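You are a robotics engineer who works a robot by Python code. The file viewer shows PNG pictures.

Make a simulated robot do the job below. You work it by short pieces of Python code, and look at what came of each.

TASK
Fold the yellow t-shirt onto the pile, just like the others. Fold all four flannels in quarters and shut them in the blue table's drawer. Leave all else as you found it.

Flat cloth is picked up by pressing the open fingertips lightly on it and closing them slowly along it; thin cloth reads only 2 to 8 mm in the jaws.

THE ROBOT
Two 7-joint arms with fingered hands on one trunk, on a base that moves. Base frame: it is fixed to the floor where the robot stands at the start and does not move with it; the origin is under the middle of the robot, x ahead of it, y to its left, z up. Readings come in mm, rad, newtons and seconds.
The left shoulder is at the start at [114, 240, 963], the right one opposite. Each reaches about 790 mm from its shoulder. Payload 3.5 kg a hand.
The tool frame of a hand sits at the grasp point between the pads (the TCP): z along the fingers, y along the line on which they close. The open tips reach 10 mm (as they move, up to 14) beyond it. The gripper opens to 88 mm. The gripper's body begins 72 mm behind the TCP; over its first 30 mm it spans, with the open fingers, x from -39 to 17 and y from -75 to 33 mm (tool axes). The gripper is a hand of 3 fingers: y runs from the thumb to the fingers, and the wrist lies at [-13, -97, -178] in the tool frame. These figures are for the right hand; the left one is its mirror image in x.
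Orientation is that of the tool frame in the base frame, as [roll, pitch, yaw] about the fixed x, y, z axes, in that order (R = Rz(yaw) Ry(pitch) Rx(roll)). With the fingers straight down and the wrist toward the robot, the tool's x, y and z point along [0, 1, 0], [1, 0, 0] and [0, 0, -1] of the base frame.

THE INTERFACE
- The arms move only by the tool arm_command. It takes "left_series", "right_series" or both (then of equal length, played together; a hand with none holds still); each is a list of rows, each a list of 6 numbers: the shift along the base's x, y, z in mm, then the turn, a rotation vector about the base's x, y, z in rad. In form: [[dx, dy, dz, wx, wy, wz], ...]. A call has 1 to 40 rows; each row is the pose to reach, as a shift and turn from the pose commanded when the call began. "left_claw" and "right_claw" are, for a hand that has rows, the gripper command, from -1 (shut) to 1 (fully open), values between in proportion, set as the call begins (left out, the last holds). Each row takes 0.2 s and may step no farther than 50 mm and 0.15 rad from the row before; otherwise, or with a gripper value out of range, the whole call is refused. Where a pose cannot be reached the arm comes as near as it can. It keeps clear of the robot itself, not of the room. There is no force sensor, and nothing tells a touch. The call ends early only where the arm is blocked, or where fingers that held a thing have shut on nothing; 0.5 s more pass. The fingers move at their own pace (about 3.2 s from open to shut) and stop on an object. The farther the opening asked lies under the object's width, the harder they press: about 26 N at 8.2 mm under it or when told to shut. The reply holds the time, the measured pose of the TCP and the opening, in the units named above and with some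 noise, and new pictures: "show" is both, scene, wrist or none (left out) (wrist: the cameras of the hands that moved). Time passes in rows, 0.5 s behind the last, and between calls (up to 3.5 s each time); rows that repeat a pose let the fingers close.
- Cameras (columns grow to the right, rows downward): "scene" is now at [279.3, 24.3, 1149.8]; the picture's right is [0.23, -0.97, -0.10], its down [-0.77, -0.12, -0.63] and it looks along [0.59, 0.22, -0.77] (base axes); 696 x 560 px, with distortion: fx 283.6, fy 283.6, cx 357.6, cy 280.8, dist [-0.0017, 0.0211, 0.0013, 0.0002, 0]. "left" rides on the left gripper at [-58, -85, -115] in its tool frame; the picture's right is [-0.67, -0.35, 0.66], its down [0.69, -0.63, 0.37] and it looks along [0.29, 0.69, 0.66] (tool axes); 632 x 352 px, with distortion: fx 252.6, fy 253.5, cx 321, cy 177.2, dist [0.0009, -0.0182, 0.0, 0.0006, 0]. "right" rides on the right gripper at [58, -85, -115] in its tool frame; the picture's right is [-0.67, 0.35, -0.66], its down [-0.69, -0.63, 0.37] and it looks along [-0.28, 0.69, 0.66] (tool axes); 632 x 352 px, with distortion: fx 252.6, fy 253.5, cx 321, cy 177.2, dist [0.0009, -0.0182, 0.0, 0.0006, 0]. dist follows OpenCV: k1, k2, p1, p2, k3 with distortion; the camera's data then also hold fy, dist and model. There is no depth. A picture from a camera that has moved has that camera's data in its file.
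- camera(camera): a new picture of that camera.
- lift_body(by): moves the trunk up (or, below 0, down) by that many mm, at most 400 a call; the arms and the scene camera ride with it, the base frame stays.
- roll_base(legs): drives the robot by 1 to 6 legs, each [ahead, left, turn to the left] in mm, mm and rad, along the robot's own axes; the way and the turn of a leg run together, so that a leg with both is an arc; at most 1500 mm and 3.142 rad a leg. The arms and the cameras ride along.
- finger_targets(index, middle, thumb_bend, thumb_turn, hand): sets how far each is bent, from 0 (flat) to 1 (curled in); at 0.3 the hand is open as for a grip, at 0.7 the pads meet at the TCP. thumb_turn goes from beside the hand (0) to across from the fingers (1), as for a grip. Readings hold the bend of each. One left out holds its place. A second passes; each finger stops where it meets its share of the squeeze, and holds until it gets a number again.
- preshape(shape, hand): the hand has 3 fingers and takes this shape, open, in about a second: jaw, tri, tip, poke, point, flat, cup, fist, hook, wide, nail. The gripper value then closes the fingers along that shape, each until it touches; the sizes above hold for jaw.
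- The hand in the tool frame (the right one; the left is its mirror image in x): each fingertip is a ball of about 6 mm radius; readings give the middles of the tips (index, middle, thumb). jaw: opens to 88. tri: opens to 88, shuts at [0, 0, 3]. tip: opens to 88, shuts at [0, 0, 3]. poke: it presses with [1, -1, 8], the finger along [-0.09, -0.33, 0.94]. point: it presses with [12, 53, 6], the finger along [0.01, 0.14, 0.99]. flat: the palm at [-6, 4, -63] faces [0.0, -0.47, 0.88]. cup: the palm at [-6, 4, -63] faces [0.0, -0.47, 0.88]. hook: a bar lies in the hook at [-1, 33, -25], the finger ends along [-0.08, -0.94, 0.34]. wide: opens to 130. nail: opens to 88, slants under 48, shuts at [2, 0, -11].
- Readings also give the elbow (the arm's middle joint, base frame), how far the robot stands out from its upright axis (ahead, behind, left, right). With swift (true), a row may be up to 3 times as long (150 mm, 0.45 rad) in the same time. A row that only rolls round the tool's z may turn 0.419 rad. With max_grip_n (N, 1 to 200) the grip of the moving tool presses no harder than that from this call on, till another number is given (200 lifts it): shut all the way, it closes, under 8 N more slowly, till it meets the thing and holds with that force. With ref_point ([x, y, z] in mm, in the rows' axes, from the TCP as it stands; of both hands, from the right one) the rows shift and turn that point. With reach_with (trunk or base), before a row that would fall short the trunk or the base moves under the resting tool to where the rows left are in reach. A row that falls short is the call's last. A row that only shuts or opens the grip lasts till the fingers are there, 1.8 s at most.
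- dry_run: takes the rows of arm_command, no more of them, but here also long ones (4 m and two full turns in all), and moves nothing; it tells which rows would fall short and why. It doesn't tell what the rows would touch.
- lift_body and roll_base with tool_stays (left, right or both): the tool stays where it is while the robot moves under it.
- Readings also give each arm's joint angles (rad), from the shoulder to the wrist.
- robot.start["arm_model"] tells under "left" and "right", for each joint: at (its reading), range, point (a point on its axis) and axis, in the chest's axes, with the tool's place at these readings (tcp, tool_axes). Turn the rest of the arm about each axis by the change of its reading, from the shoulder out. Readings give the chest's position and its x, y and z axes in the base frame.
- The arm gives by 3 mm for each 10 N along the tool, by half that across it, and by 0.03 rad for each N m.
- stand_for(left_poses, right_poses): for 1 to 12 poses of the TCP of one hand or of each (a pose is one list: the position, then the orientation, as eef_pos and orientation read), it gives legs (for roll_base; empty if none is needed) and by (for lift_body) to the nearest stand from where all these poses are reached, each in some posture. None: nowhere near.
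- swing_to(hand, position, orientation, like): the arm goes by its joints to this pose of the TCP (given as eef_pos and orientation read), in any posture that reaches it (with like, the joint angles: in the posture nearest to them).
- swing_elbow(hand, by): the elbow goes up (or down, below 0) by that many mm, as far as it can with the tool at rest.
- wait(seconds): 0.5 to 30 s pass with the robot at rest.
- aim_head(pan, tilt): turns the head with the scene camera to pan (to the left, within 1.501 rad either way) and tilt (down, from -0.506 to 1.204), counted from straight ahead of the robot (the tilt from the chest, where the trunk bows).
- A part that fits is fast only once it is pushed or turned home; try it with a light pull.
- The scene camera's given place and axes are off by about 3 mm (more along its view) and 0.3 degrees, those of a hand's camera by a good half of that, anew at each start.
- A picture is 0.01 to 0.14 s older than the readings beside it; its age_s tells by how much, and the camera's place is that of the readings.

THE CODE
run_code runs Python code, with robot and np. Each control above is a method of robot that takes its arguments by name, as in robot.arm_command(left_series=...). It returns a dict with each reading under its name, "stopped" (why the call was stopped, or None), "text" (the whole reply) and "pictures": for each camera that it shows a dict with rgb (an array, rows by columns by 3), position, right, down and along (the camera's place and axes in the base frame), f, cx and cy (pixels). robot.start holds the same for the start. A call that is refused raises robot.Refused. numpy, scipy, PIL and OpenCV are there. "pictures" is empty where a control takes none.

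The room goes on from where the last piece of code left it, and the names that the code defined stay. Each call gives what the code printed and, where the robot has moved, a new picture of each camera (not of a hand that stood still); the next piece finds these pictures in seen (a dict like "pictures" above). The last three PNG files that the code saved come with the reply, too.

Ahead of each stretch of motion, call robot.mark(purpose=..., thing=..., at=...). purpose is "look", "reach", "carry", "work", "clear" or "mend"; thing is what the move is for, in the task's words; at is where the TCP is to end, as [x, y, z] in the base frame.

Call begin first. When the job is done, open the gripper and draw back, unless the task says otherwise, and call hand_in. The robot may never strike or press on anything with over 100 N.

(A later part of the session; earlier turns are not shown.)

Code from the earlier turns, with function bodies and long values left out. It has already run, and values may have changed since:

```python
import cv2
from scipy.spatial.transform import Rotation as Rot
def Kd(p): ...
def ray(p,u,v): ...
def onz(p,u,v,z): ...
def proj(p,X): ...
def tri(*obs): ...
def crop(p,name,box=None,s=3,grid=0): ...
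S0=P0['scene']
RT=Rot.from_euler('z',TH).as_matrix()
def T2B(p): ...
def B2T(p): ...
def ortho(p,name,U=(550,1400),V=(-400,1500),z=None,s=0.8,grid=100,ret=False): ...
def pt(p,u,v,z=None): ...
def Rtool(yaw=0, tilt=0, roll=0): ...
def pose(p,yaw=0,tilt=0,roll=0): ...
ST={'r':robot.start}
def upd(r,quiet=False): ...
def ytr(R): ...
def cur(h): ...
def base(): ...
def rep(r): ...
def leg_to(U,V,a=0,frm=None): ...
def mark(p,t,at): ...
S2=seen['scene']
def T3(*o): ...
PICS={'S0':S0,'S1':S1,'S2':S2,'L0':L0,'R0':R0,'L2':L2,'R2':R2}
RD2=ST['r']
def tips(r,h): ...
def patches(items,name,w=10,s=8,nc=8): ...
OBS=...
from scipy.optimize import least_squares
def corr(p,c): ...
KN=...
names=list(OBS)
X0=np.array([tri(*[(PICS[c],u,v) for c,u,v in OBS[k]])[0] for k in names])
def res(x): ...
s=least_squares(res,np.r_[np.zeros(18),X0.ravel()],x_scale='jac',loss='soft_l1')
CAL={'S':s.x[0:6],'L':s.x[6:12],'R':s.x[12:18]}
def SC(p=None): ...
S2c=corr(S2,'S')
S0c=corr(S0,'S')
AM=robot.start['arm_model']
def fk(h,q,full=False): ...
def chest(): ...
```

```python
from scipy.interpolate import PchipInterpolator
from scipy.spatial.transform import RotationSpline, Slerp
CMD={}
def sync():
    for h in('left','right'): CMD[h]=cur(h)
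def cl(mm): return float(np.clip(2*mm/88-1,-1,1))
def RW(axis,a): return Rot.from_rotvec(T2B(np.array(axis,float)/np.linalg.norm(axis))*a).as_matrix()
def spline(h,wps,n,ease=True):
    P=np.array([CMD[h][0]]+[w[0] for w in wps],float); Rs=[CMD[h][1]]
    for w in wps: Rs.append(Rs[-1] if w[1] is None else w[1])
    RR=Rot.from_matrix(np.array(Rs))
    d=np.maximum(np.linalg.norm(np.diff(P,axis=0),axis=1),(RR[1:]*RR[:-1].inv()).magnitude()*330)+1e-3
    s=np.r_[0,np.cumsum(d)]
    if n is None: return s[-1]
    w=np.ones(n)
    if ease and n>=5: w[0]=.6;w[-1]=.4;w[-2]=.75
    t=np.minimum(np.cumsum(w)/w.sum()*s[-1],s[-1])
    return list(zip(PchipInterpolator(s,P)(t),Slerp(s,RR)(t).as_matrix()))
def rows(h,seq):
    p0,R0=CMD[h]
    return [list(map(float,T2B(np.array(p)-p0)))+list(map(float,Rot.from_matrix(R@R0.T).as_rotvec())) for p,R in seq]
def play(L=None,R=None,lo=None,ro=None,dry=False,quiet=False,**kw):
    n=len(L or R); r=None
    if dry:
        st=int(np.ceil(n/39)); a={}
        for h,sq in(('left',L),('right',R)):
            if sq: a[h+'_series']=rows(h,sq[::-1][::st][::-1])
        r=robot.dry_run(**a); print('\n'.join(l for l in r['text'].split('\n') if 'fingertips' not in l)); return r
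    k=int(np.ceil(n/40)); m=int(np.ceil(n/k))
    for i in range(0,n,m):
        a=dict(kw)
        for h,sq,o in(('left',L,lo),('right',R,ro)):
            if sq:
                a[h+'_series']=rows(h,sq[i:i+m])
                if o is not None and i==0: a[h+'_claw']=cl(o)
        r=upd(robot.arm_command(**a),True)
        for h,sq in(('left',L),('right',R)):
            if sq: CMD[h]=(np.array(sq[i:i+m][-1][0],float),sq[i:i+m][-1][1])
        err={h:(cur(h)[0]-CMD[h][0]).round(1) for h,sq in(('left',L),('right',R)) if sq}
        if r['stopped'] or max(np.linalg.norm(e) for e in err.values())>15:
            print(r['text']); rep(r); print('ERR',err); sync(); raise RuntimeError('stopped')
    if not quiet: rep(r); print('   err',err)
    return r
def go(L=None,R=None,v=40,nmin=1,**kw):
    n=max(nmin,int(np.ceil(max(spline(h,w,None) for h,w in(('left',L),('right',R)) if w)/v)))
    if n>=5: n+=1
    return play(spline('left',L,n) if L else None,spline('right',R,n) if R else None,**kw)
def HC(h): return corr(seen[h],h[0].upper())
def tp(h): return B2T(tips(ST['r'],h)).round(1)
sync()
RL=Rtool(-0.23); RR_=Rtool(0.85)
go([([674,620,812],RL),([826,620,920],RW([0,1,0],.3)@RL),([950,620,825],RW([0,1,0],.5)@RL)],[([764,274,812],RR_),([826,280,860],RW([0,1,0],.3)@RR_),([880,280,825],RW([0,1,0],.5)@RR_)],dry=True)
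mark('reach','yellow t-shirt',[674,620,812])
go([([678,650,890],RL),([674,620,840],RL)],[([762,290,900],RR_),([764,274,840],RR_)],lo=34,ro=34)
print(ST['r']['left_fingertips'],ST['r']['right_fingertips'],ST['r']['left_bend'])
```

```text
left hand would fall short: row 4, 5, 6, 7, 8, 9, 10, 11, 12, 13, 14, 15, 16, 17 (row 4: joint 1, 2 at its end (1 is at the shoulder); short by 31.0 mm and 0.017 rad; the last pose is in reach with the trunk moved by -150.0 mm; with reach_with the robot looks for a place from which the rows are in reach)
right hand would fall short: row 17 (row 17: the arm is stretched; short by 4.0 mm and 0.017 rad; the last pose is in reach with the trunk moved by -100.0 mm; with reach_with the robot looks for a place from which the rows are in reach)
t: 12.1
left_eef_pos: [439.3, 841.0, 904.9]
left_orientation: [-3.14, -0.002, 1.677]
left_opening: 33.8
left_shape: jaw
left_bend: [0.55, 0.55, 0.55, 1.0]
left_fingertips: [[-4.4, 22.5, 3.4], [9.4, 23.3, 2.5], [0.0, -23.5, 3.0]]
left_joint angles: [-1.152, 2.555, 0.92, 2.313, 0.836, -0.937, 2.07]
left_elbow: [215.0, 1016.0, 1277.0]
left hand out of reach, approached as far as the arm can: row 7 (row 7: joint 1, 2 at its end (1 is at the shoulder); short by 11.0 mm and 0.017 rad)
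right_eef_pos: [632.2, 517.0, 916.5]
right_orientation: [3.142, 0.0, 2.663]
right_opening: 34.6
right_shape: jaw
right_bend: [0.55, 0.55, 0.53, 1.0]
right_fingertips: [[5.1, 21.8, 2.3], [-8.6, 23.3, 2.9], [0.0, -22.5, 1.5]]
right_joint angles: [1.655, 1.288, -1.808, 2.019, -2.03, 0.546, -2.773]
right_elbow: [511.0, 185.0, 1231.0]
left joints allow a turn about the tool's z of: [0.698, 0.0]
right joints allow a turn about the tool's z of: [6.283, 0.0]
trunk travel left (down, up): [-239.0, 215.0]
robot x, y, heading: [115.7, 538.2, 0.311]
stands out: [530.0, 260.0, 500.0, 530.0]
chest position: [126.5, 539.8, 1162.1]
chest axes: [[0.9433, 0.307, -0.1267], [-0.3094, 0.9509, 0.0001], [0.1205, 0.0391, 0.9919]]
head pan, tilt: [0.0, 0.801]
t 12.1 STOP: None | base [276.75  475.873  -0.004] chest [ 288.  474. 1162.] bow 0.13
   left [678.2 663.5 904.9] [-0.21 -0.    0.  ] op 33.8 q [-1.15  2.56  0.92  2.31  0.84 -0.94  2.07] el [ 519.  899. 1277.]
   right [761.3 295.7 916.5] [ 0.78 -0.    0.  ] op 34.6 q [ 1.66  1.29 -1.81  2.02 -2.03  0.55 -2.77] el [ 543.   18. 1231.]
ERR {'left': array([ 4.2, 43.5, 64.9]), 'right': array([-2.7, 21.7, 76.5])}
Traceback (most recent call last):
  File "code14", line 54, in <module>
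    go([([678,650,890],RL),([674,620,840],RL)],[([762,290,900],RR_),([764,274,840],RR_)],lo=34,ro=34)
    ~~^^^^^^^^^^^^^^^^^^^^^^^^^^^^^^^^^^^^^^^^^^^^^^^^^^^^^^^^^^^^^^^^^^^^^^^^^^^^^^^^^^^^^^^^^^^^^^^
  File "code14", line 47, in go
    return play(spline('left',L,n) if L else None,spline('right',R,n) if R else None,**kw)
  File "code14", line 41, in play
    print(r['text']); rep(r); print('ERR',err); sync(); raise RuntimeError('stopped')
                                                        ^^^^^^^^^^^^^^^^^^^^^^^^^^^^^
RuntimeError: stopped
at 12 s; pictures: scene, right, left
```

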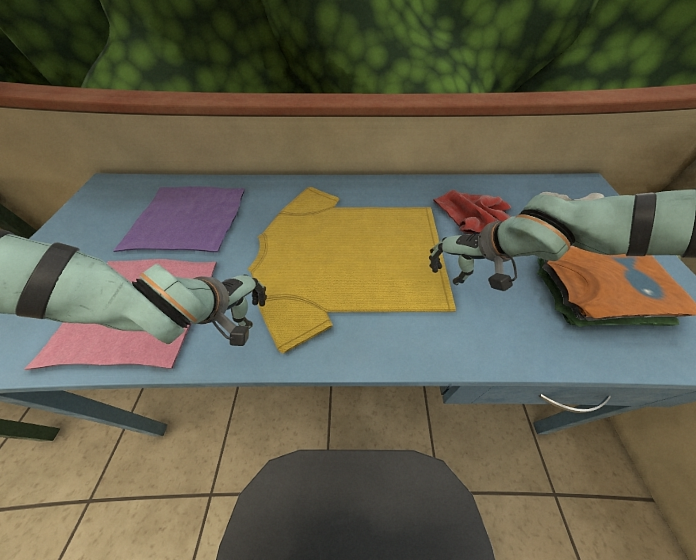

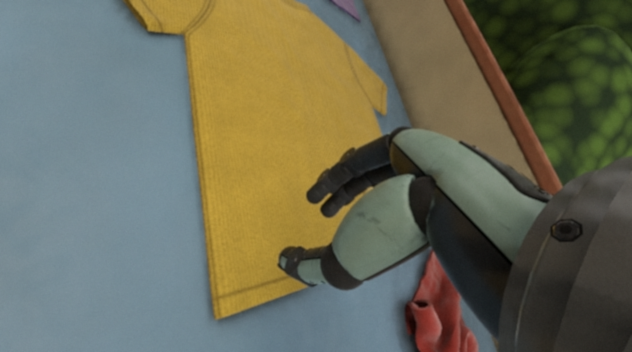

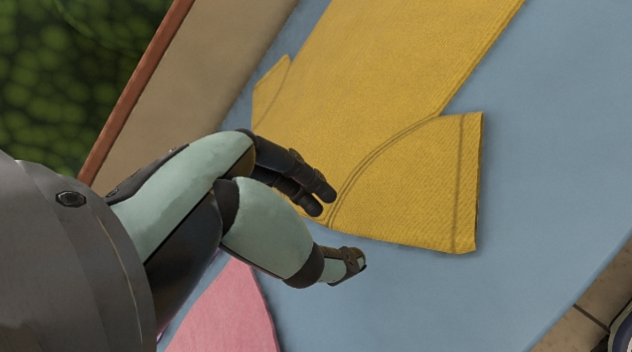

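```python
LO=np.array(AM['left']['range'])[:,0];HI=np.array(AM['left']['range'])[:,1]
def chest_at(U,V,a,lift):
    # lift: from start height
    x=np.interp(lift,[0,170,386],[86,10,0]); z=np.interp(lift,[0,170,386],[971,1163,1380]); b=np.interp(lift,[0,170,250],[.393,.127,0])
    Rz=Rot.from_euler('z',a).as_matrix()
    return np.array([U,V,0])+Rz@[x,0,z], Rz@Rot.from_euler('y',b).as_matrix()
def ik(h,p,R,q0,ch=None,it=40,null=0.0):
    c,C=chest() if ch is None else ch
    pt_=C.T@(np.array(p)-c); Rt=C.T@RT.T@R; q=np.array(q0,float)
    for k in range(it):
        P,Q,ax,ps=fk(h,q,True)
        e=np.r_[(pt_-P)/300,cv2.Rodrigues(Rt@Q.T)[0].ravel()]
        if np.linalg.norm(e)<1e-3 and k>3: break
        J=np.vstack([np.cross(ax,P-ps).T/300,ax.T])
        n=np.linalg.norm(e); e2=e*min(1,.4/max(n,1e-9))
        Ji=J.T@np.linalg.inv(J@J.T+2e-3*np.eye(6)); dq=Ji@e2
        if null and k<4:
            x=(2*q-LO-HI)/(HI-LO); dq+=(np.eye(7)-Ji@J)@(-null*x**5)
        q=np.clip(q+dq,LO+.02,HI-.02)
    return q,np.linalg.norm(e)*300,c+C@ps[3]
def fam(h,p,R,ch=None,N=60,seed=0):
    g=np.random.default_rng(seed); o=[]
    for i in range(N):
        q,e,el=ik(h,p,R,LO+(HI-LO)*g.random(7),ch,it=80,null=.2)
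        if e<1: o.append((np.min(np.minimum(q-LO,HI-q)),q,el))
    o.sort(key=lambda x:-x[0]); return o
ch=chest_at(277,476,0,70)
for h,p,R in(('left',[674,620,860],RL),('right',[764,274,860],RR_)):
    for m,q,el in fam(h,p,R,ch,100)[:30]: print(h,round(m,2),q.round(2),el.round(0))
print(pt(HC('left'),476,252),pt(HC('left'),483,112),pt(HC('right'),216,320))
```

```text
right 0.37 [ 0.72  0.72 -0.01  2.14  1.82 -2.11  0.66] [537.  65. 847.]
right 0.37 [ 0.73  0.76 -0.03  2.14  1.81 -2.05  0.64] [536.  55. 855.]
right 0.37 [ 0.73  0.59  0.07  2.14  1.86 -2.31  0.71] [541.  95. 827.]
right 0.37 [ 0.73  0.55  0.09  2.14  1.88 -2.36  0.73] [542. 104. 822.]
right 0.37 [ 0.78  1.07 -0.25  2.15  1.77 -1.62  0.56] [529.  -0. 925.]
right 0.37 [ 0.79  1.12 -0.29  2.15  1.76 -1.56  0.54] [529.  -6. 936.]
right 0.35 [ 0.74  0.46  0.14  2.14  1.93 -2.52  0.78] [545. 128. 811.]
right 0.34 [ 1.19  1.48 -0.9   2.17  1.74 -1.02  0.45] [ 528.  -29. 1054.]
right 0.34 [ 1.26  1.5  -0.99  2.17  1.73 -0.97  0.44] [ 529.  -29. 1065.]
right 0.34 [ 2.19  1.51 -2.11  2.17  1.7  -0.52  0.35] [ 539.    1. 1168.]
right 0.34 [ 2.    1.54 -1.88  2.18  1.71 -0.62  0.37] [ 536.   -9. 1147.]
right 0.33 [ 1.6   1.55 -1.4   2.18  1.72 -0.8   0.41] [ 531.  -22. 1106.]
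right 0.32 [ 0.74  0.89 -0.12  2.14 -2.54  1.86  2.56] [533.  29. 882.]
right 0.32 [ 0.74  0.44  0.15  2.14  1.94 -2.54  0.79] [546. 132. 810.]
right 0.27 [ 0.73  0.85 -0.09  2.14 -2.59  1.93  2.51] [534.  37. 872.]
right 0.22 [ 0.73  0.81 -0.06  2.14 -2.64  1.98  2.46] [535.  45. 864.]
right 0.14 [-0.66  2.42  0.7   2.04  2.1  -0.35  0.01] [ 528.   37. 1196.]
right 0.13 [ 0.87  1.25 -0.44  2.15 -2.17  1.38  2.87] [527. -20. 975.]
right 0.11 [-0.62  2.45  0.64  2.04  2.17 -0.31 -0.06] [ 529.   43. 1204.]
right 0.1 [-0.6   2.46  0.62  2.04 -1.09  0.3   2.9 ] [ 529.   46. 1206.]
right 0.04 [ 0.99  1.37 -0.62  2.16 -2.06  1.2   2.97] [ 527.  -28. 1014.]
right 0.03 [ 2.51 -0.17  2.54  2.16 -0.64 -1.74 -1.76] [ 607.  423. 1176.]
right 0.02 [ 2.51  1.36 -2.54  2.16  1.78 -0.26  0.23] [ 549.   36. 1217.]
right 0.02 [-0.67  2.42  0.71  2.04 -1.23  0.35  2.98] [ 528.   36. 1196.]
right 0.02 [ 2.51 -0.16  2.55  2.16 -0.65 -1.73 -1.77] [ 607.  422. 1178.]
right 0.02 [ 0.73  0.66  0.02  2.14 -2.84  2.19  2.28] [539.  77. 838.]
right 0.02 [ 1.03  1.4  -0.68  2.16 -2.03  1.16  2.98] [ 527.  -29. 1023.]
right 0.02 [-0.67  2.42  0.72  2.04 -1.23  0.35  2.98] [ 528.   36. 1195.]
right 0.02 [ 0.77  0.31  0.23  2.14  2.08 -2.84  0.95] [550. 168. 800.]
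right 0.02 [ 0.77  0.31  0.23  2.14  2.08 -2.84  0.95] [550. 168. 800.]
[638.831 627.089 803.   ] [703.958 526.477 803.   ] [743.834 249.086 803.   ]
at 12 s; pictures: none, as the robot has not moved
```

```python
QN=np.array([0.75,0.95,-0.2,2.0,1.8,-1.6,0.9])
def track(h,poses,ch,q0=None,verbose=False):
    q=QN.copy() if q0 is None else np.array(q0); worst=0; mm=9; qs=[]
    for p,R in poses:
        q,e,el=ik(h,p,R,q,ch,it=60,null=.05); m=np.min(np.minimum(q-LO,HI-q)); worst=max(worst,e); mm=min(mm,m); qs.append(q)
        if verbose: print('  ',h,np.round(p),round(e,1),q.round(2),el.round(0))
    return round(worst,1),round(mm,2),qs
PL=[([674,620,880],RL),([674,620,810],RL),([720,620,880],RW([0,1,0],.15)@RL),([826,620,920],RW([0,1,0],.3)@RL),([955,620,825],RW([0,1,0],.35)@RL)]
PR=[([764,274,880],RR_),([764,274,810],RR_),([826,280,860],RW([0,1,0],.3)@RR_),([880,280,825],RW([0,1,0],.5)@RR_)]
for lift in(120,170):
  for U in(277,310,340,370):
    for V in(400,476):
        ch=chest_at(U,V,0,lift); print(lift,U,V,track('left',PL,ch)[:2],track('right',PR,ch)[:2])
```

```text
120 277 400 (np.float64(15.0), np.float64(0.02)) (np.float64(0.0), np.float64(0.46))
120 277 476 (np.float64(11.8), np.float64(0.02)) (np.float64(0.0), np.float64(0.48))
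120 310 400 (np.float64(67.4), np.float64(0.02)) (np.float64(0.0), np.float64(0.33))
120 310 476 (np.float64(60.9), np.float64(0.02)) (np.float64(0.0), np.float64(0.35))
120 340 400 (np.float64(118.8), np.float64(0.02)) (np.float64(0.0), np.float64(0.22))
120 340 476 (np.float64(106.0), np.float64(0.02)) (np.float64(0.0), np.float64(0.23))
120 370 400 (np.float64(180.6), np.float64(0.02)) (np.float64(0.0), np.float64(0.11))
120 370 476 (np.float64(155.1), np.float64(0.02)) (np.float64(0.0), np.float64(0.13))
170 277 400 (np.float64(15.8), np.float64(0.14)) (np.float64(7.5), np.float64(0.25))
170 277 476 (np.float64(18.7), np.float64(0.15)) (np.float64(7.8), np.float64(0.26))
170 310 400 (np.float64(0.1), np.float64(0.03)) (np.float64(0.0), np.float64(0.48))
170 310 476 (np.float64(0.2), np.float64(0.04)) (np.float64(0.0), np.float64(0.5))
170 340 400 (np.float64(39.7), np.float64(0.02)) (np.float64(0.0), np.float64(0.37))
170 340 476 (np.float64(33.0), np.float64(0.02)) (np.float64(0.0), np.float64(0.38))
170 370 400 (np.float64(85.6), np.float64(0.02)) (np.float64(0.0), np.float64(0.26))
170 370 476 (np.float64(74.8), np.float64(0.02)) (np.float64(0.0), np.float64(0.27))
at 12 s; pictures: none, as the robot has not moved
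```

```python
def swing(h,p,R,like=None,quiet=False):
    q,e,el=ik(h,p,R,QN if like is None else like,it=80,null=.05)
    r=robot.swing_to(hand=h,position=list(map(float,T2B(p))),orientation=list(map(float,Rot.from_matrix(R).as_euler('xyz'))),like=list(map(float,q)))
    upd(r,quiet); CMD[h]=(np.array(p,float),R); return r
def drive(U,V,a=0,via=(),**kw):
    legs=[];f=base()
    for w in list(via)+[(U,V,a)]: legs.append(leg_to(*w,frm=f)); f=np.array(w,float)
    r=upd(robot.roll_base(legs=legs,**kw)); sync()
    if r['stopped']: print(r['text'])
    return r
mark('reach','yellow t-shirt',[674,620,812])
swing('left',[660,625,885],RL)
swing('right',[735,278,885],RR_)
drive(310,476,0)
```

```text
t 15.7 STOP: None | base [276.75  475.873  -0.004] chest [ 287.  474. 1163.] bow 0.13
   left [660.6 625.5 884.8] [-0.23  0.    0.01] op 34.2 q [ 0.53  0.86 -0.68  2.44  1.07 -1.92  1.57] el [468. 915. 978.]
   right [761.3 295.7 916.5] [ 0.78 -0.    0.  ] op 34.6 q [ 1.65  1.29 -1.81  2.02 -2.03  0.54 -2.77] el [ 543.   18. 1231.]
t 19.4 STOP: None | base [276.75  475.873  -0.004] chest [ 287.  474. 1162.] bow 0.13
   left [661.  625.2 884.8] [-0.23  0.    0.  ] op 34.2 q [ 0.54  0.86 -0.67  2.44  1.08 -1.92  1.57] el [468. 915. 977.]
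   right [735.6 277.9 883.2] [ 0.85  0.   -0.  ] op 34.6 q [ 0.5   0.84 -0.34  2.03  1.5  -1.52  0.35] el [462.  28. 978.]
t 20.8 STOP: None | base [308.869 472.769   0.004] chest [ 322.  474. 1162.] bow 0.13
   left [694.5 627.  884.4] [-0.23 -0.    0.  ] op 34.2 q [ 0.53  0.86 -0.67  2.44  1.08 -1.92  1.57] el [499. 915. 977.]
   right [771.1 280.1 883.3] [0.85 0.   0.  ] op 34.6 q [ 0.5   0.85 -0.34  2.03  1.51 -1.52  0.35] el [498.  29. 979.]
at 21 s; pictures: scene, right, left
```

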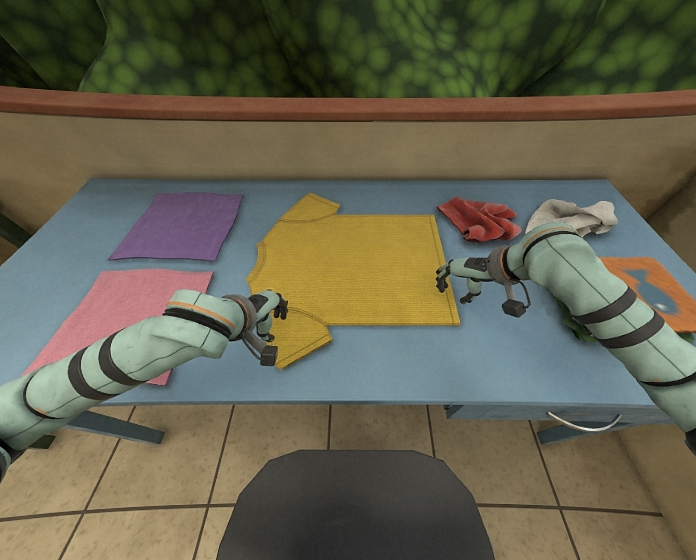

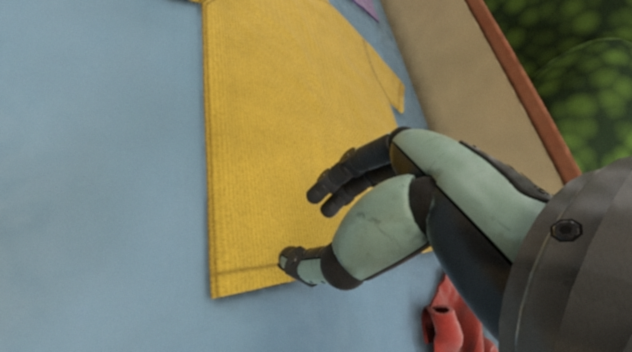

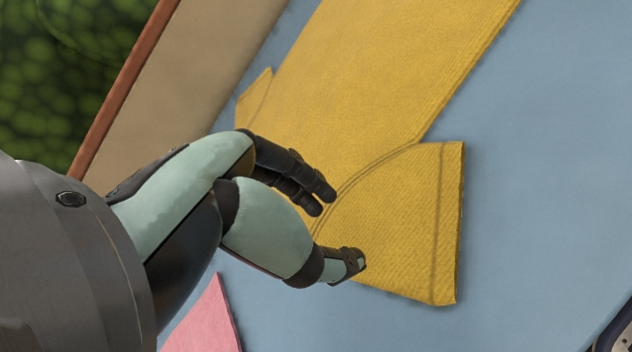

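```python
print(pt(HC('left'),456,304),pt(HC('right'),212,298))
print(T3((HC('left'),456,304),(SC(),279,367.5)),T3((HC('right'),212,298),(SC(),460,324)))
go([([676,620,835],RL),([675,620,810],RL)],[([765,273,835],RR_),([765,273,810],RR_)],v=16)
print(tp('left'),tp('right'),ST['r']['left_bend'],ST['r']['right_bend'])
```

```text
[639.147 626.187 803.   ] [742.926 249.803 803.   ]
(array([631. , 618.4, 843.2]), [0.3, 0.3]) (array([742.1, 250.1, 807.1]), [0.6, 0.6])
t 22.5 STOP: None | base [308.774 472.8     0.004] chest [ 319.  474. 1162.] bow 0.13
   left [673.3 619.8 811.4] [-0.23  0.    0.  ] op 34.2 q [ 0.38  0.81 -0.81  2.35  0.73 -1.7   1.47] el [459. 911. 949.]
   right [763.3 272.8 811.6] [0.85 0.   0.  ] op 34.6 q [ 0.37  0.75 -0.35  1.92  1.36 -1.39  0.14] el [465.  45. 945.]
   err {'left': array([-1.7, -0.2,  1.4]), 'right': array([-1.7, -0.2,  1.6])}
[[694.3 610.4 808. ]
 [698.2 623.6 809. ]
 [650.5 625.1 808.4]] [[773.8 292.6 809.3]
 [785.1 284.8 808.7]
 [748.5 255.9 810.1]] [0.55, 0.55, 0.55, 1.0] [0.55, 0.55, 0.53, 1.0]
at 22 s; pictures: scene, right, left
```

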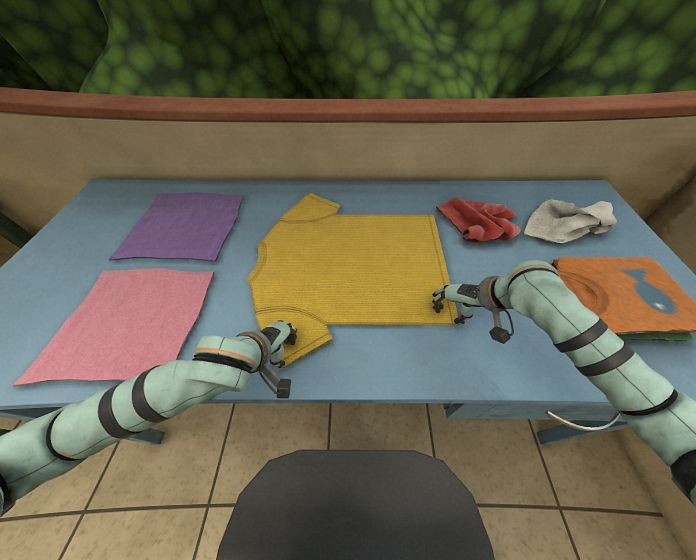

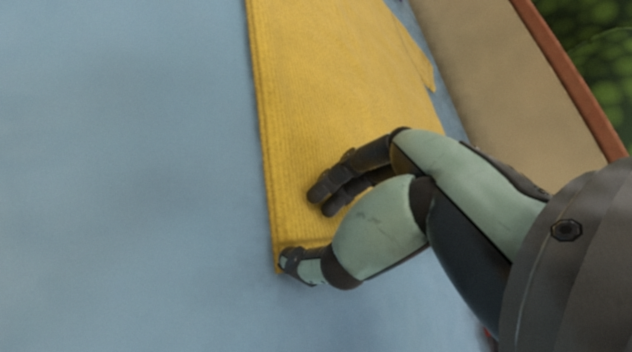

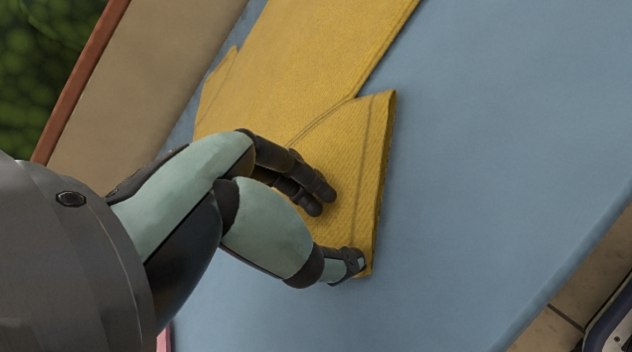

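```python
def ydir(h): return B2T(CMD[h][1][:,1])
mark('work','yellow t-shirt',[686,617,807])
play([([675,620,807],RL)],[([765,273,807],RR_)])
print(tp('left'),tp('right'),ST['r']['left_bend'],ST['r']['right_bend'])
def closeseq(h,d,n=7,dz=0):
    p,R=CMD[h]; y=ydir(h); y[2]=0; y/=np.linalg.norm(y)
    return [(p+(y*d+[0,0,dz])*min(1,(i+1)/(n-2)),R) for i in range(n)]
if cur('left')[0][2]-807>1.8:
    play(closeseq('left',11),closeseq('right',11),lo=0,ro=0,max_grip_n=15)
    print(tp('left'),tp('right'),ST['r']['left_bend'],ST['r']['right_bend'])
```

```text
t 23.1 STOP: None | base [308.774 472.8     0.004] chest [ 318.  474. 1163.] bow 0.12
   left [673.1 619.7 811.4] [-0.23  0.01  0.  ] op 33.1 q [ 0.38  0.81 -0.81  2.34  0.72 -1.69  1.46] el [458. 911. 949.]
   right [763.4 273.1 811.6] [0.85 0.01 0.  ] op 31.7 q [ 0.37  0.75 -0.35  1.92  1.36 -1.38  0.14] el [465.  45. 944.]
   err {'left': array([-1.9, -0.3,  4.4]), 'right': array([-1.6,  0.1,  4.6])}
[[694.7 609.7 807.4]
 [697.9 623.6 809.1]
 [650.2 625.4 808.8]] [[773.6 293.5 807.9]
 [785.2 285.  808.8]
 [748.5 255.6 809.1]] [0.54, 0.55, 0.55, 1.0] [0.55, 0.55, 0.56, 1.0]
t 25.0 STOP: None | base [308.648 472.736   0.004] chest [ 317.  474. 1162.] bow 0.12
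   left [683.8 616.8 811.4] [-0.23  0.    0.  ] op 0.0 q [ 0.41  0.8  -0.8   2.31  0.75 -1.68  1.45] el [467. 906. 949.]
   right [770.1 281.1 811.6] [ 0.85  0.   -0.  ] op 0.0 q [ 0.4   0.73 -0.37  1.89  1.34 -1.39  0.15] el [474.  52. 943.]
   err {'left': array([-1.9, -0.7,  4.4]), 'right': array([-2.2, -0.1,  4.6])}
[[683.1 611.7 808.4]
 [686.6 625.7 809.5]
 [674.1 619.8 808.4]] [[772.4 290.9 808.9]
 [780.8 279.6 809.2]
 [766.7 275.5 809.3]] [0.71, 0.71, 0.7, 1.0] [0.68, 0.7, 0.7, 1.0]
at 25 s; pictures: scene, right, left
```

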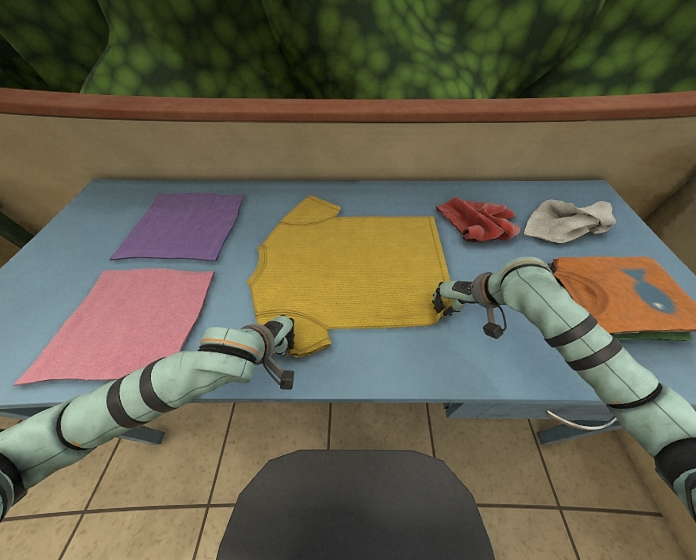

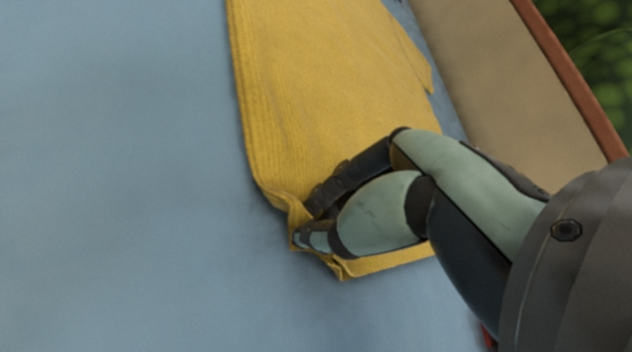

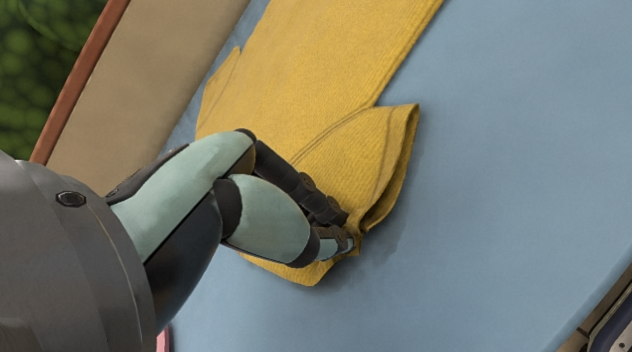

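```python
ZT=805
Y=lambda a: RW([0,1,0],a)
Lw=[([700,618,850],Y(.05)@RL),([750,620,902],Y(.15)@RL),([826,620,922],Y(.25)@RL)]
Rw=[([778,281,828],Y(.07)@RR_),([797,279,846],Y(.2)@RR_),([826,277,853],Y(.33)@RR_)]
r=go(Lw+[([900,620,895],Y(.3)@RL),([950,620,828],Y(.35)@RL)],Rw+[([855,276,845],Y(.45)@RR_),([875,276,828],Y(.55)@RR_)],dry=True)
if 'short' not in r['text'].replace('would fall short: none','').replace('would fall short: no row',''):
    mark('work','yellow t-shirt',[950,620,828])
    go(Lw,Rw,v=20)
    crop(seen['scene'],'a.png',(200,170,520,390),s=4)
```

```text
every row is in reach
t 28.4 STOP: None | base [308.774 472.8     0.004] chest [ 321.  474. 1162.] bow 0.13
   left [825.1 619.4 922.2] [-0.24 -0.24 -0.06] op 0.0 q [ 0.95  0.73 -0.62  1.8   1.52 -1.94  1.33] el [ 599.  862. 1030.]
   right [824.3 277.1 855.1] [ 0.88 -0.21  0.25] op 0.0 q [ 0.79  0.75 -0.48  1.49  1.81 -1.7   0.29] el [ 571.   72. 1003.]
   err {'left': array([-0.9, -0.6,  0.2]), 'right': array([-1.7,  0.1,  2.1])}
at 28 s; pictures: scene, right, left, a.png
```

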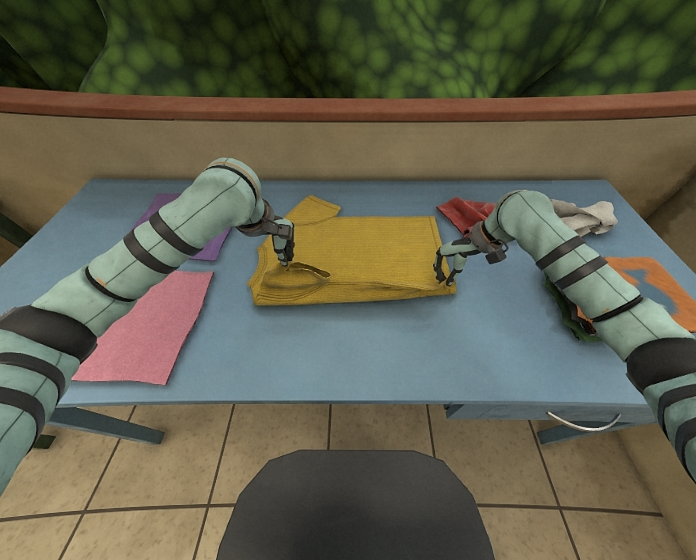

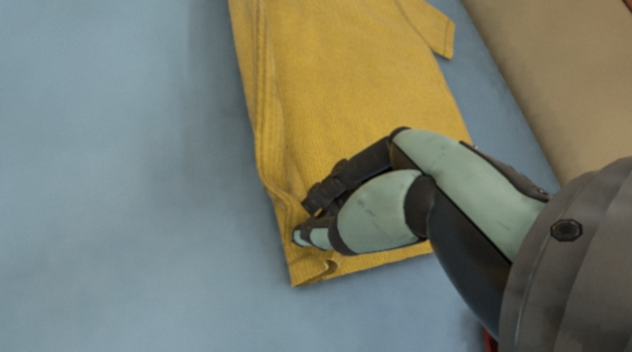

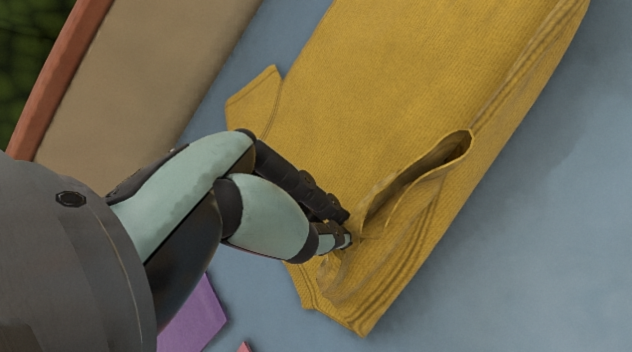

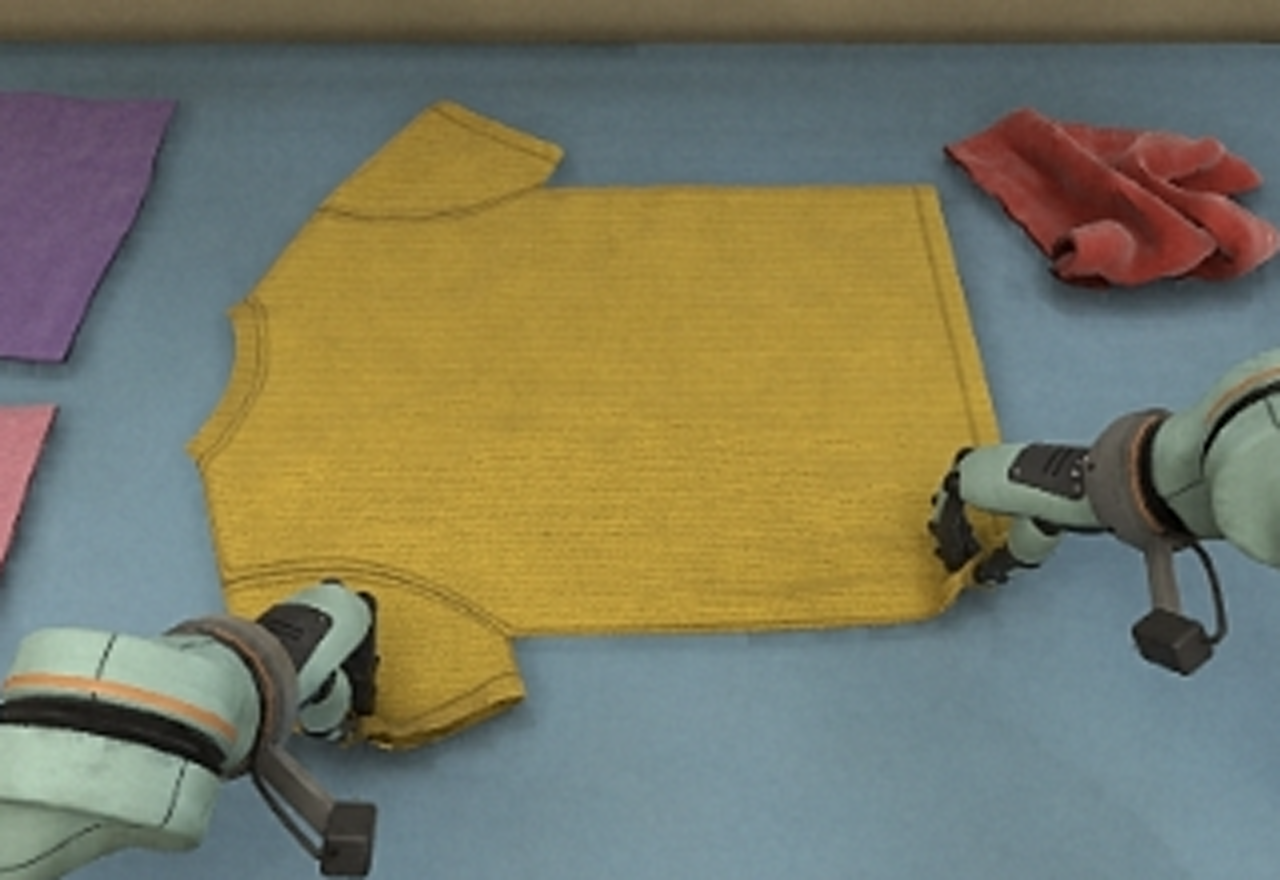

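```python
def cam(c='scene'):
    r=robot.camera(camera=c); return corr(r['pictures'][c],c[0].upper())
print(CMD['left'][0],CMD['right'][0])
go([([900,620,895],Y(.3)@RL),([952,620,830],Y(.35)@RL)],[([858,276,846],Y(.45)@RR_),([880,276,830],Y(.55)@RR_)],v=22)
S=cam(); ortho(S,'a.png',U=(700,1250),V=(180,850),s=1.6,grid=50,z=808)
```

```text
[826. 620. 922.] [826. 277. 853.]
t 31.2 STOP: None | base [308.774 472.8     0.004] chest [ 322.  474. 1162.] bow 0.13
   left [950.5 619.9 831.2] [-0.24 -0.34 -0.08] op 0.0 q [ 1.18  0.39 -0.63  0.79  1.31 -1.51  0.65] el [ 650.  749. 1047.]
   right [878.3 276.4 832.3] [ 0.93 -0.35  0.43] op 0.0 q [ 1.09  0.54 -0.55  0.78  1.92 -1.84  0.08] el [ 637.  150. 1039.]
   err {'left': array([-1.5, -0.1,  1.2]), 'right': array([-1.7,  0.4,  2.3])}
at 31 s; pictures: scene, right, left, a.png
```

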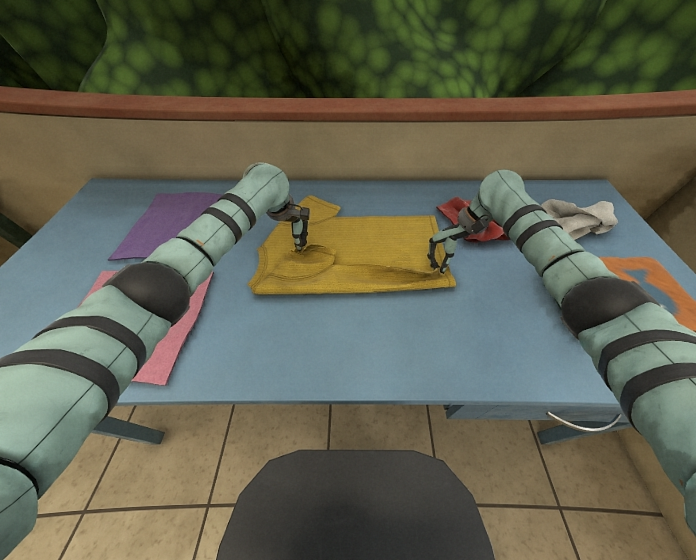

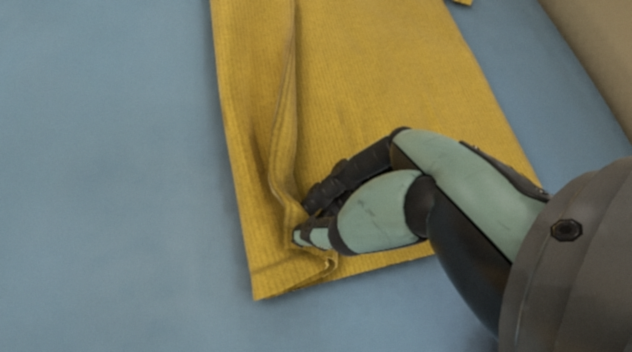

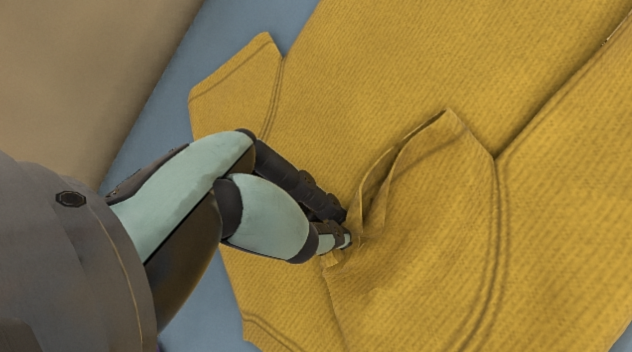

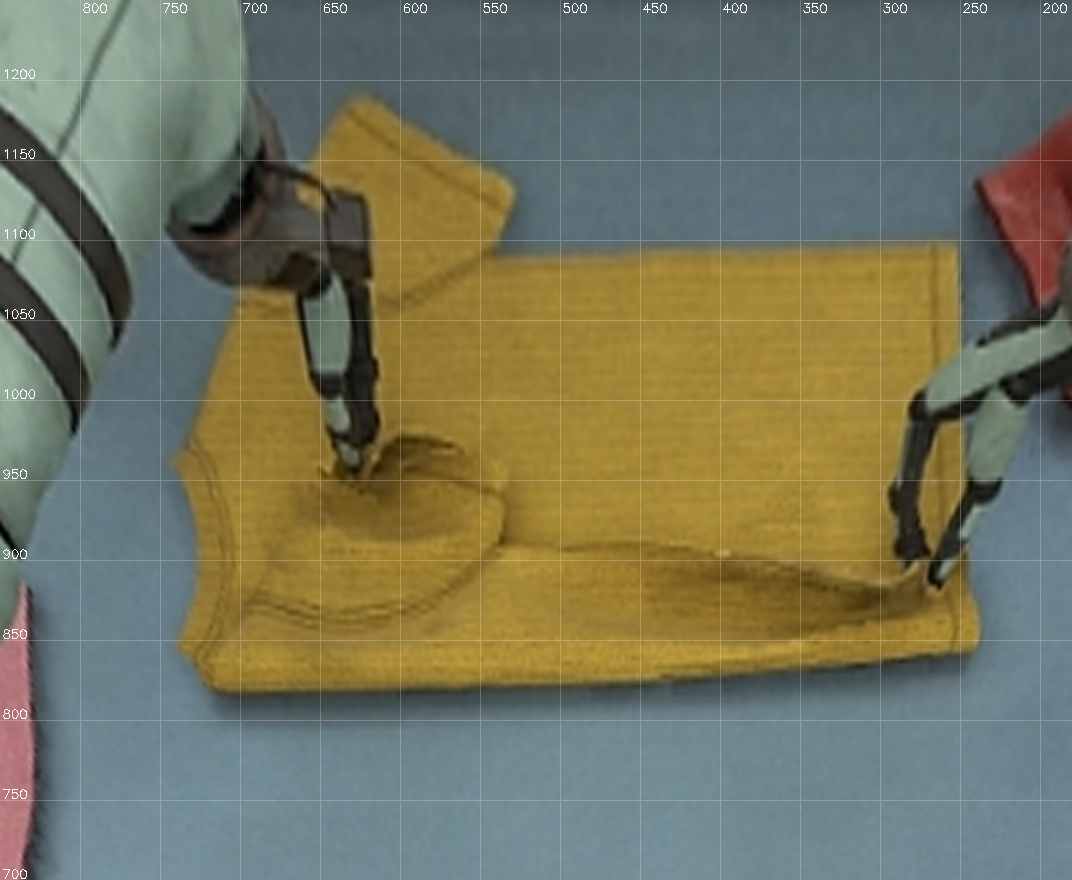

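```python
go([([938,620,833],Y(.35)@RL)],[([852,277,836],Y(.6)@RR_)],v=10)
S=cam(); ortho(S,'a.png',U=(700,1250),V=(180,850),s=1.6,grid=50,z=808)
```

```text
t 32.3 STOP: None | base [308.774 472.8     0.004] chest [ 322.  474. 1162.] bow 0.13
   left [935.4 620.1 833.7] [-0.24 -0.34 -0.08] op 0.0 q [ 1.12  0.43 -0.63  0.94  1.32 -1.57  0.74] el [ 642.  767. 1036.]
   right [849.1 277.4 838.3] [ 0.95 -0.38  0.48] op 0.0 q [ 1.01  0.6  -0.56  0.97  2.   -1.92  0.24] el [ 622.  128. 1028.]
   err {'left': array([-2.6,  0.1,  0.7]), 'right': array([-2.9,  0.4,  2.3])}
at 32 s; pictures: scene, right, left, a.png
```

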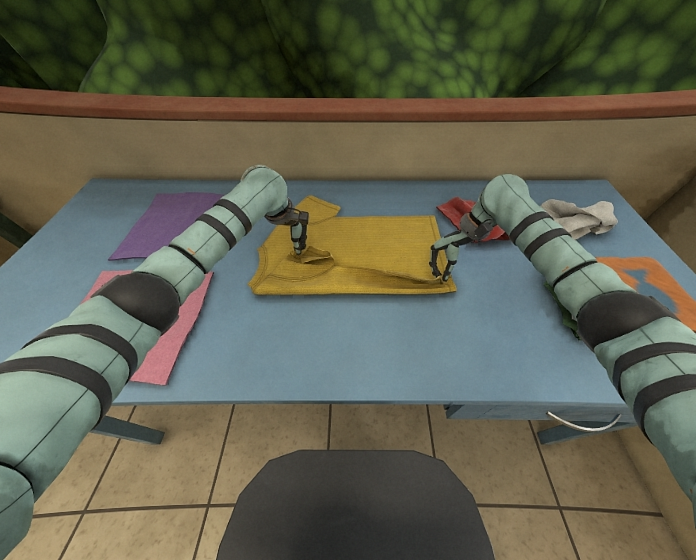

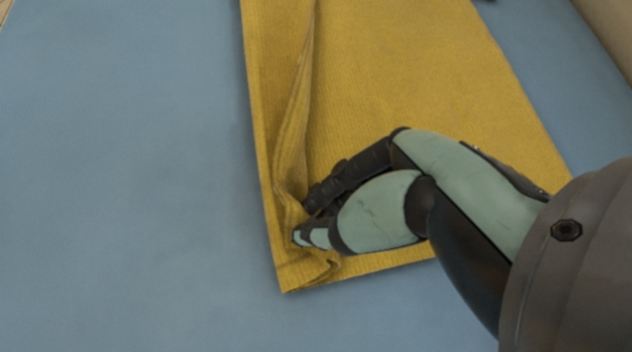

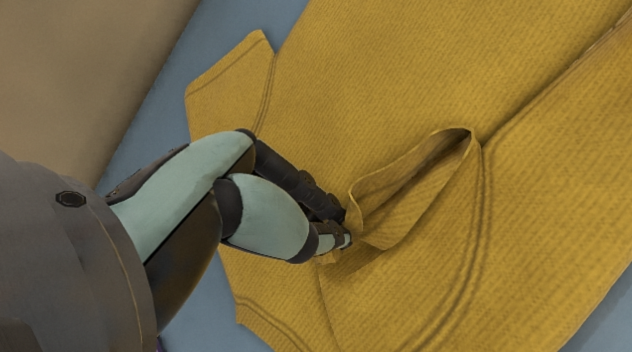

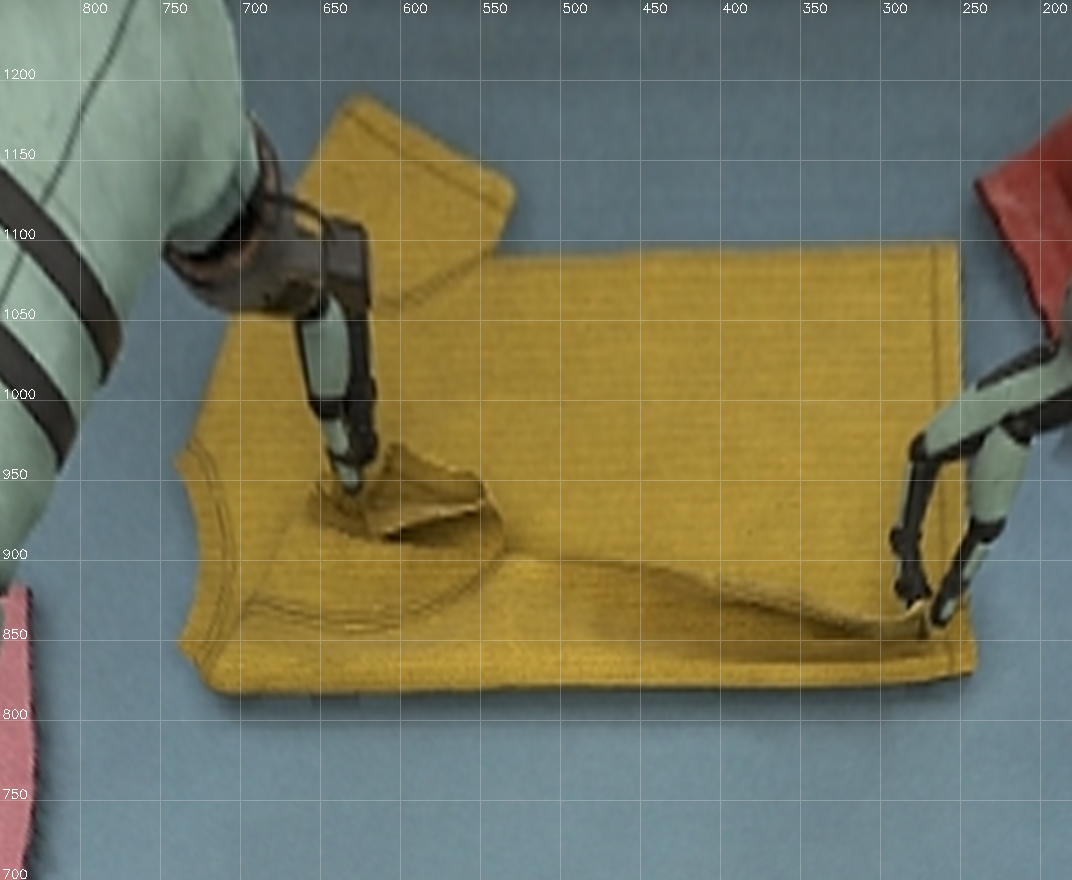

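```python
mark('clear','yellow t-shirt',[985,620,900])
n=7
L=spline('left',[([988,620,830],Y(.15)@RL)],n,False);R=spline('right',[([897,279,832],Y(.4)@RR_)],n,False)
L+=[(np.array([995,620,850.]),Y(.08)@RL),(np.array([995,620,880.]),RL),(np.array([995,620,900.]),RL)]
R+=[(np.array([905,279,850.]),Y(.28)@RR_),(np.array([910,279,880.]),Y(.15)@RR_),(np.array([915,279,900.]),Y(.02)@RR_)]
play(L,R,lo=30,ro=30)
S=cam(); ortho(S,'a.png',U=(700,1250),V=(180,850),s=1.6,grid=50,z=808)
```

```text
t 34.8 STOP: None | base [308.679 472.831   0.004] chest [ 322.  473. 1162.] bow 0.13
   left [993.3 619.4 900.9] [-0.23 -0.    0.  ] op 28.1 q [ 1.14  0.5  -0.62  1.09  1.09 -1.34  0.73] el [ 644.  784. 1048.]
   right [912.9 278.8 902.5] [ 0.85 -0.01  0.02] op 30.6 q [ 0.92  0.7  -0.44  1.37  1.6  -1.49  0.07] el [ 598.   90. 1023.]
   err {'left': array([-1.7, -0.6,  0.9]), 'right': array([-2.1, -0.2,  2.5])}
at 35 s; pictures: scene, right, left, a.png
```

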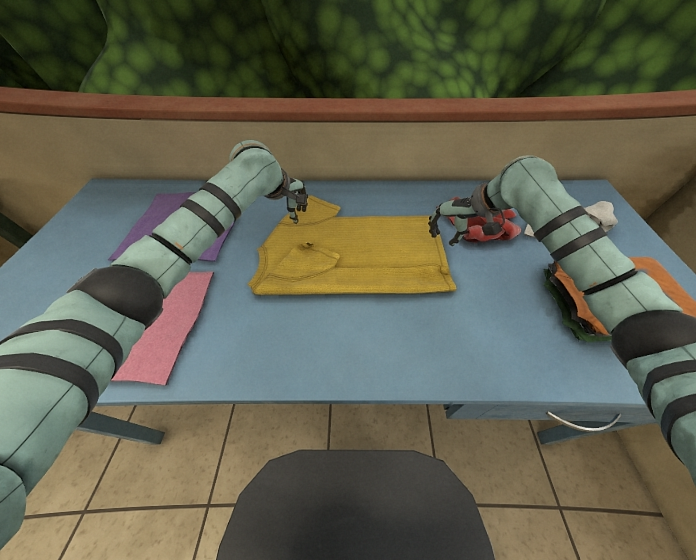

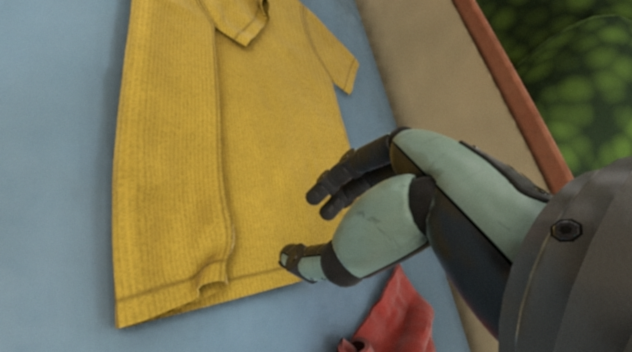

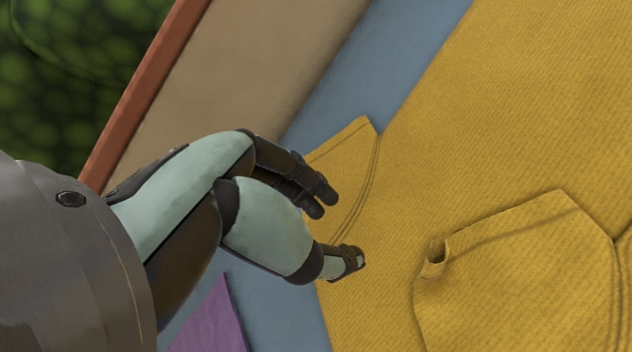

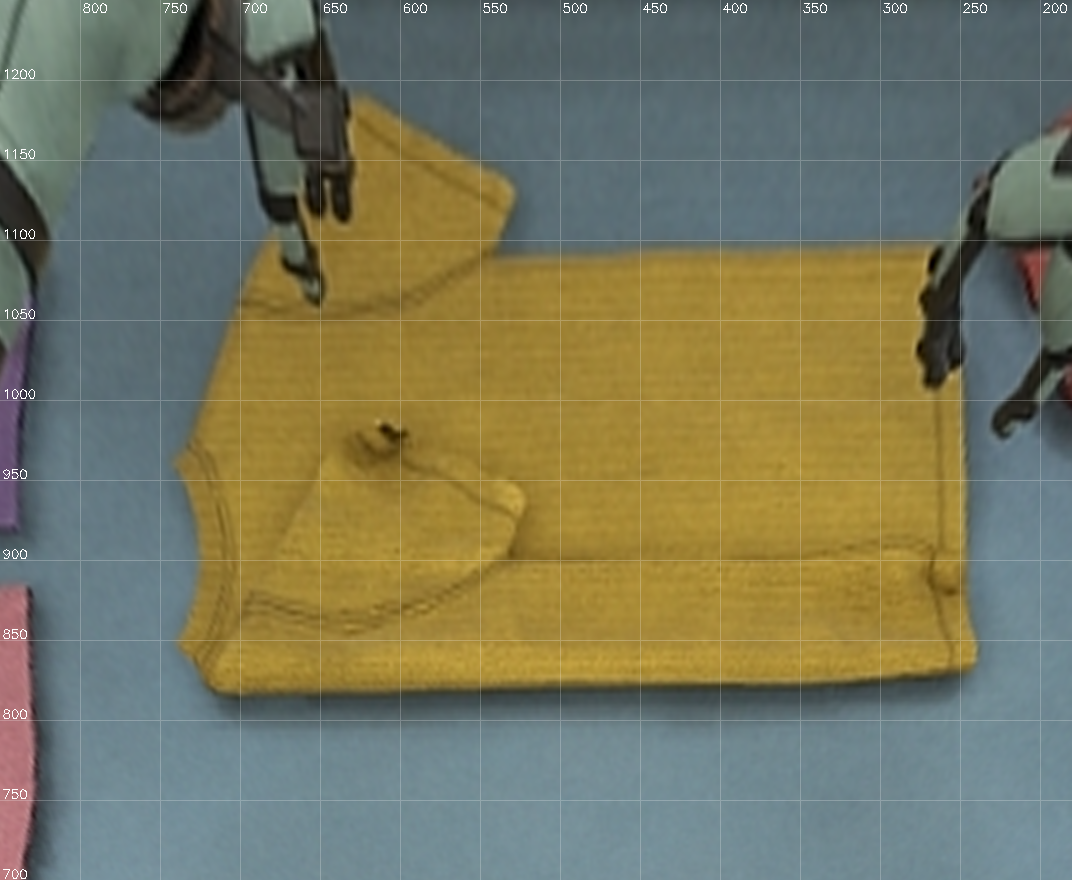

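```python
for U,z,t in ((1150,1300,.8),(1200,1400,1.0),(1230,1500,1.4),(1200,1600,1.6),(1100,1700,1.9),(1200,812,0),(1160,812,0),(1130,812,0)):
    r=robot.stand_for(left_poses=[pose([U,650,z],0,t)],right_poses=[pose([U,300,z],0,t)]); print(U,z,t,r['text'].replace('\n',' '))
FL=Rtool(0.2);FR=Rtool(-0.8)
PL=[([1155,619,810],FL),([1005,620,908],Y(-.25)@FL),([840,620,830],Y(-.3)@FL),([840,620,890],FL)]
PR=[([1076,275,810],FR),([1020,280,845],Y(-.3)@FR),([950,280,830],Y(-.5)@FR),([950,280,890],FR)]
for lift in(100,135,170):
  for U in(420,440,460,480):
        ch=chest_at(U,473,0,lift); print(lift,U,track('left',PL,ch,ST['r']['left_joint angles'])[:2],track('right',PR,ch,ST['r']['right_joint angles'])[:2])
```

```text
1150 1300 0.8 legs: [[150.0, 0.0, 0.0]] by: -100.0
1200 1400 1.0 legs: None by: None
1230 1500 1.4 legs: None by: None
1200 1600 1.6 legs: None by: None
1100 1700 1.9 legs: None by: None
1200 812 0 legs: [[150.0, 0.0, 0.0]] by: -100.0
1160 812 0 legs: [[150.0, 0.0, 0.0]] by: -100.0
1130 812 0 legs: [[150.0, 0.0, 0.0]] by: -100.0
100 420 (np.float64(9.9), np.float64(0.02)) (np.float64(0.2), np.float64(0.02))
100 440 (np.float64(34.8), np.float64(0.02)) (np.float64(0.3), np.float64(0.02))
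100 460 (np.float64(59.4), np.float64(0.02)) (np.float64(0.3), np.float64(0.02))
100 480 (np.float64(83.2), np.float64(0.02)) (np.float64(0.3), np.float64(0.02))
135 420 (np.float64(0.2), np.float64(0.02)) (np.float64(0.1), np.float64(0.08))
135 440 (np.float64(0.2), np.float64(0.02)) (np.float64(0.1), np.float64(0.03))
135 460 (np.float64(12.6), np.float64(0.02)) (np.float64(0.3), np.float64(0.02))
135 480 (np.float64(25.1), np.float64(0.02)) (np.float64(0.3), np.float64(0.02))
170 420 (np.float64(21.3), np.float64(0.1)) (np.float64(0.3), np.float64(0.34))
170 440 (np.float64(0.3), np.float64(0.16)) (np.float64(0.1), np.float64(0.29))
170 460 (np.float64(0.1), np.float64(0.11)) (np.float64(0.1), np.float64(0.25))
170 480 (np.float64(0.1), np.float64(0.05)) (np.float64(0.0), np.float64(0.2))
at 35 s; pictures: scene
```

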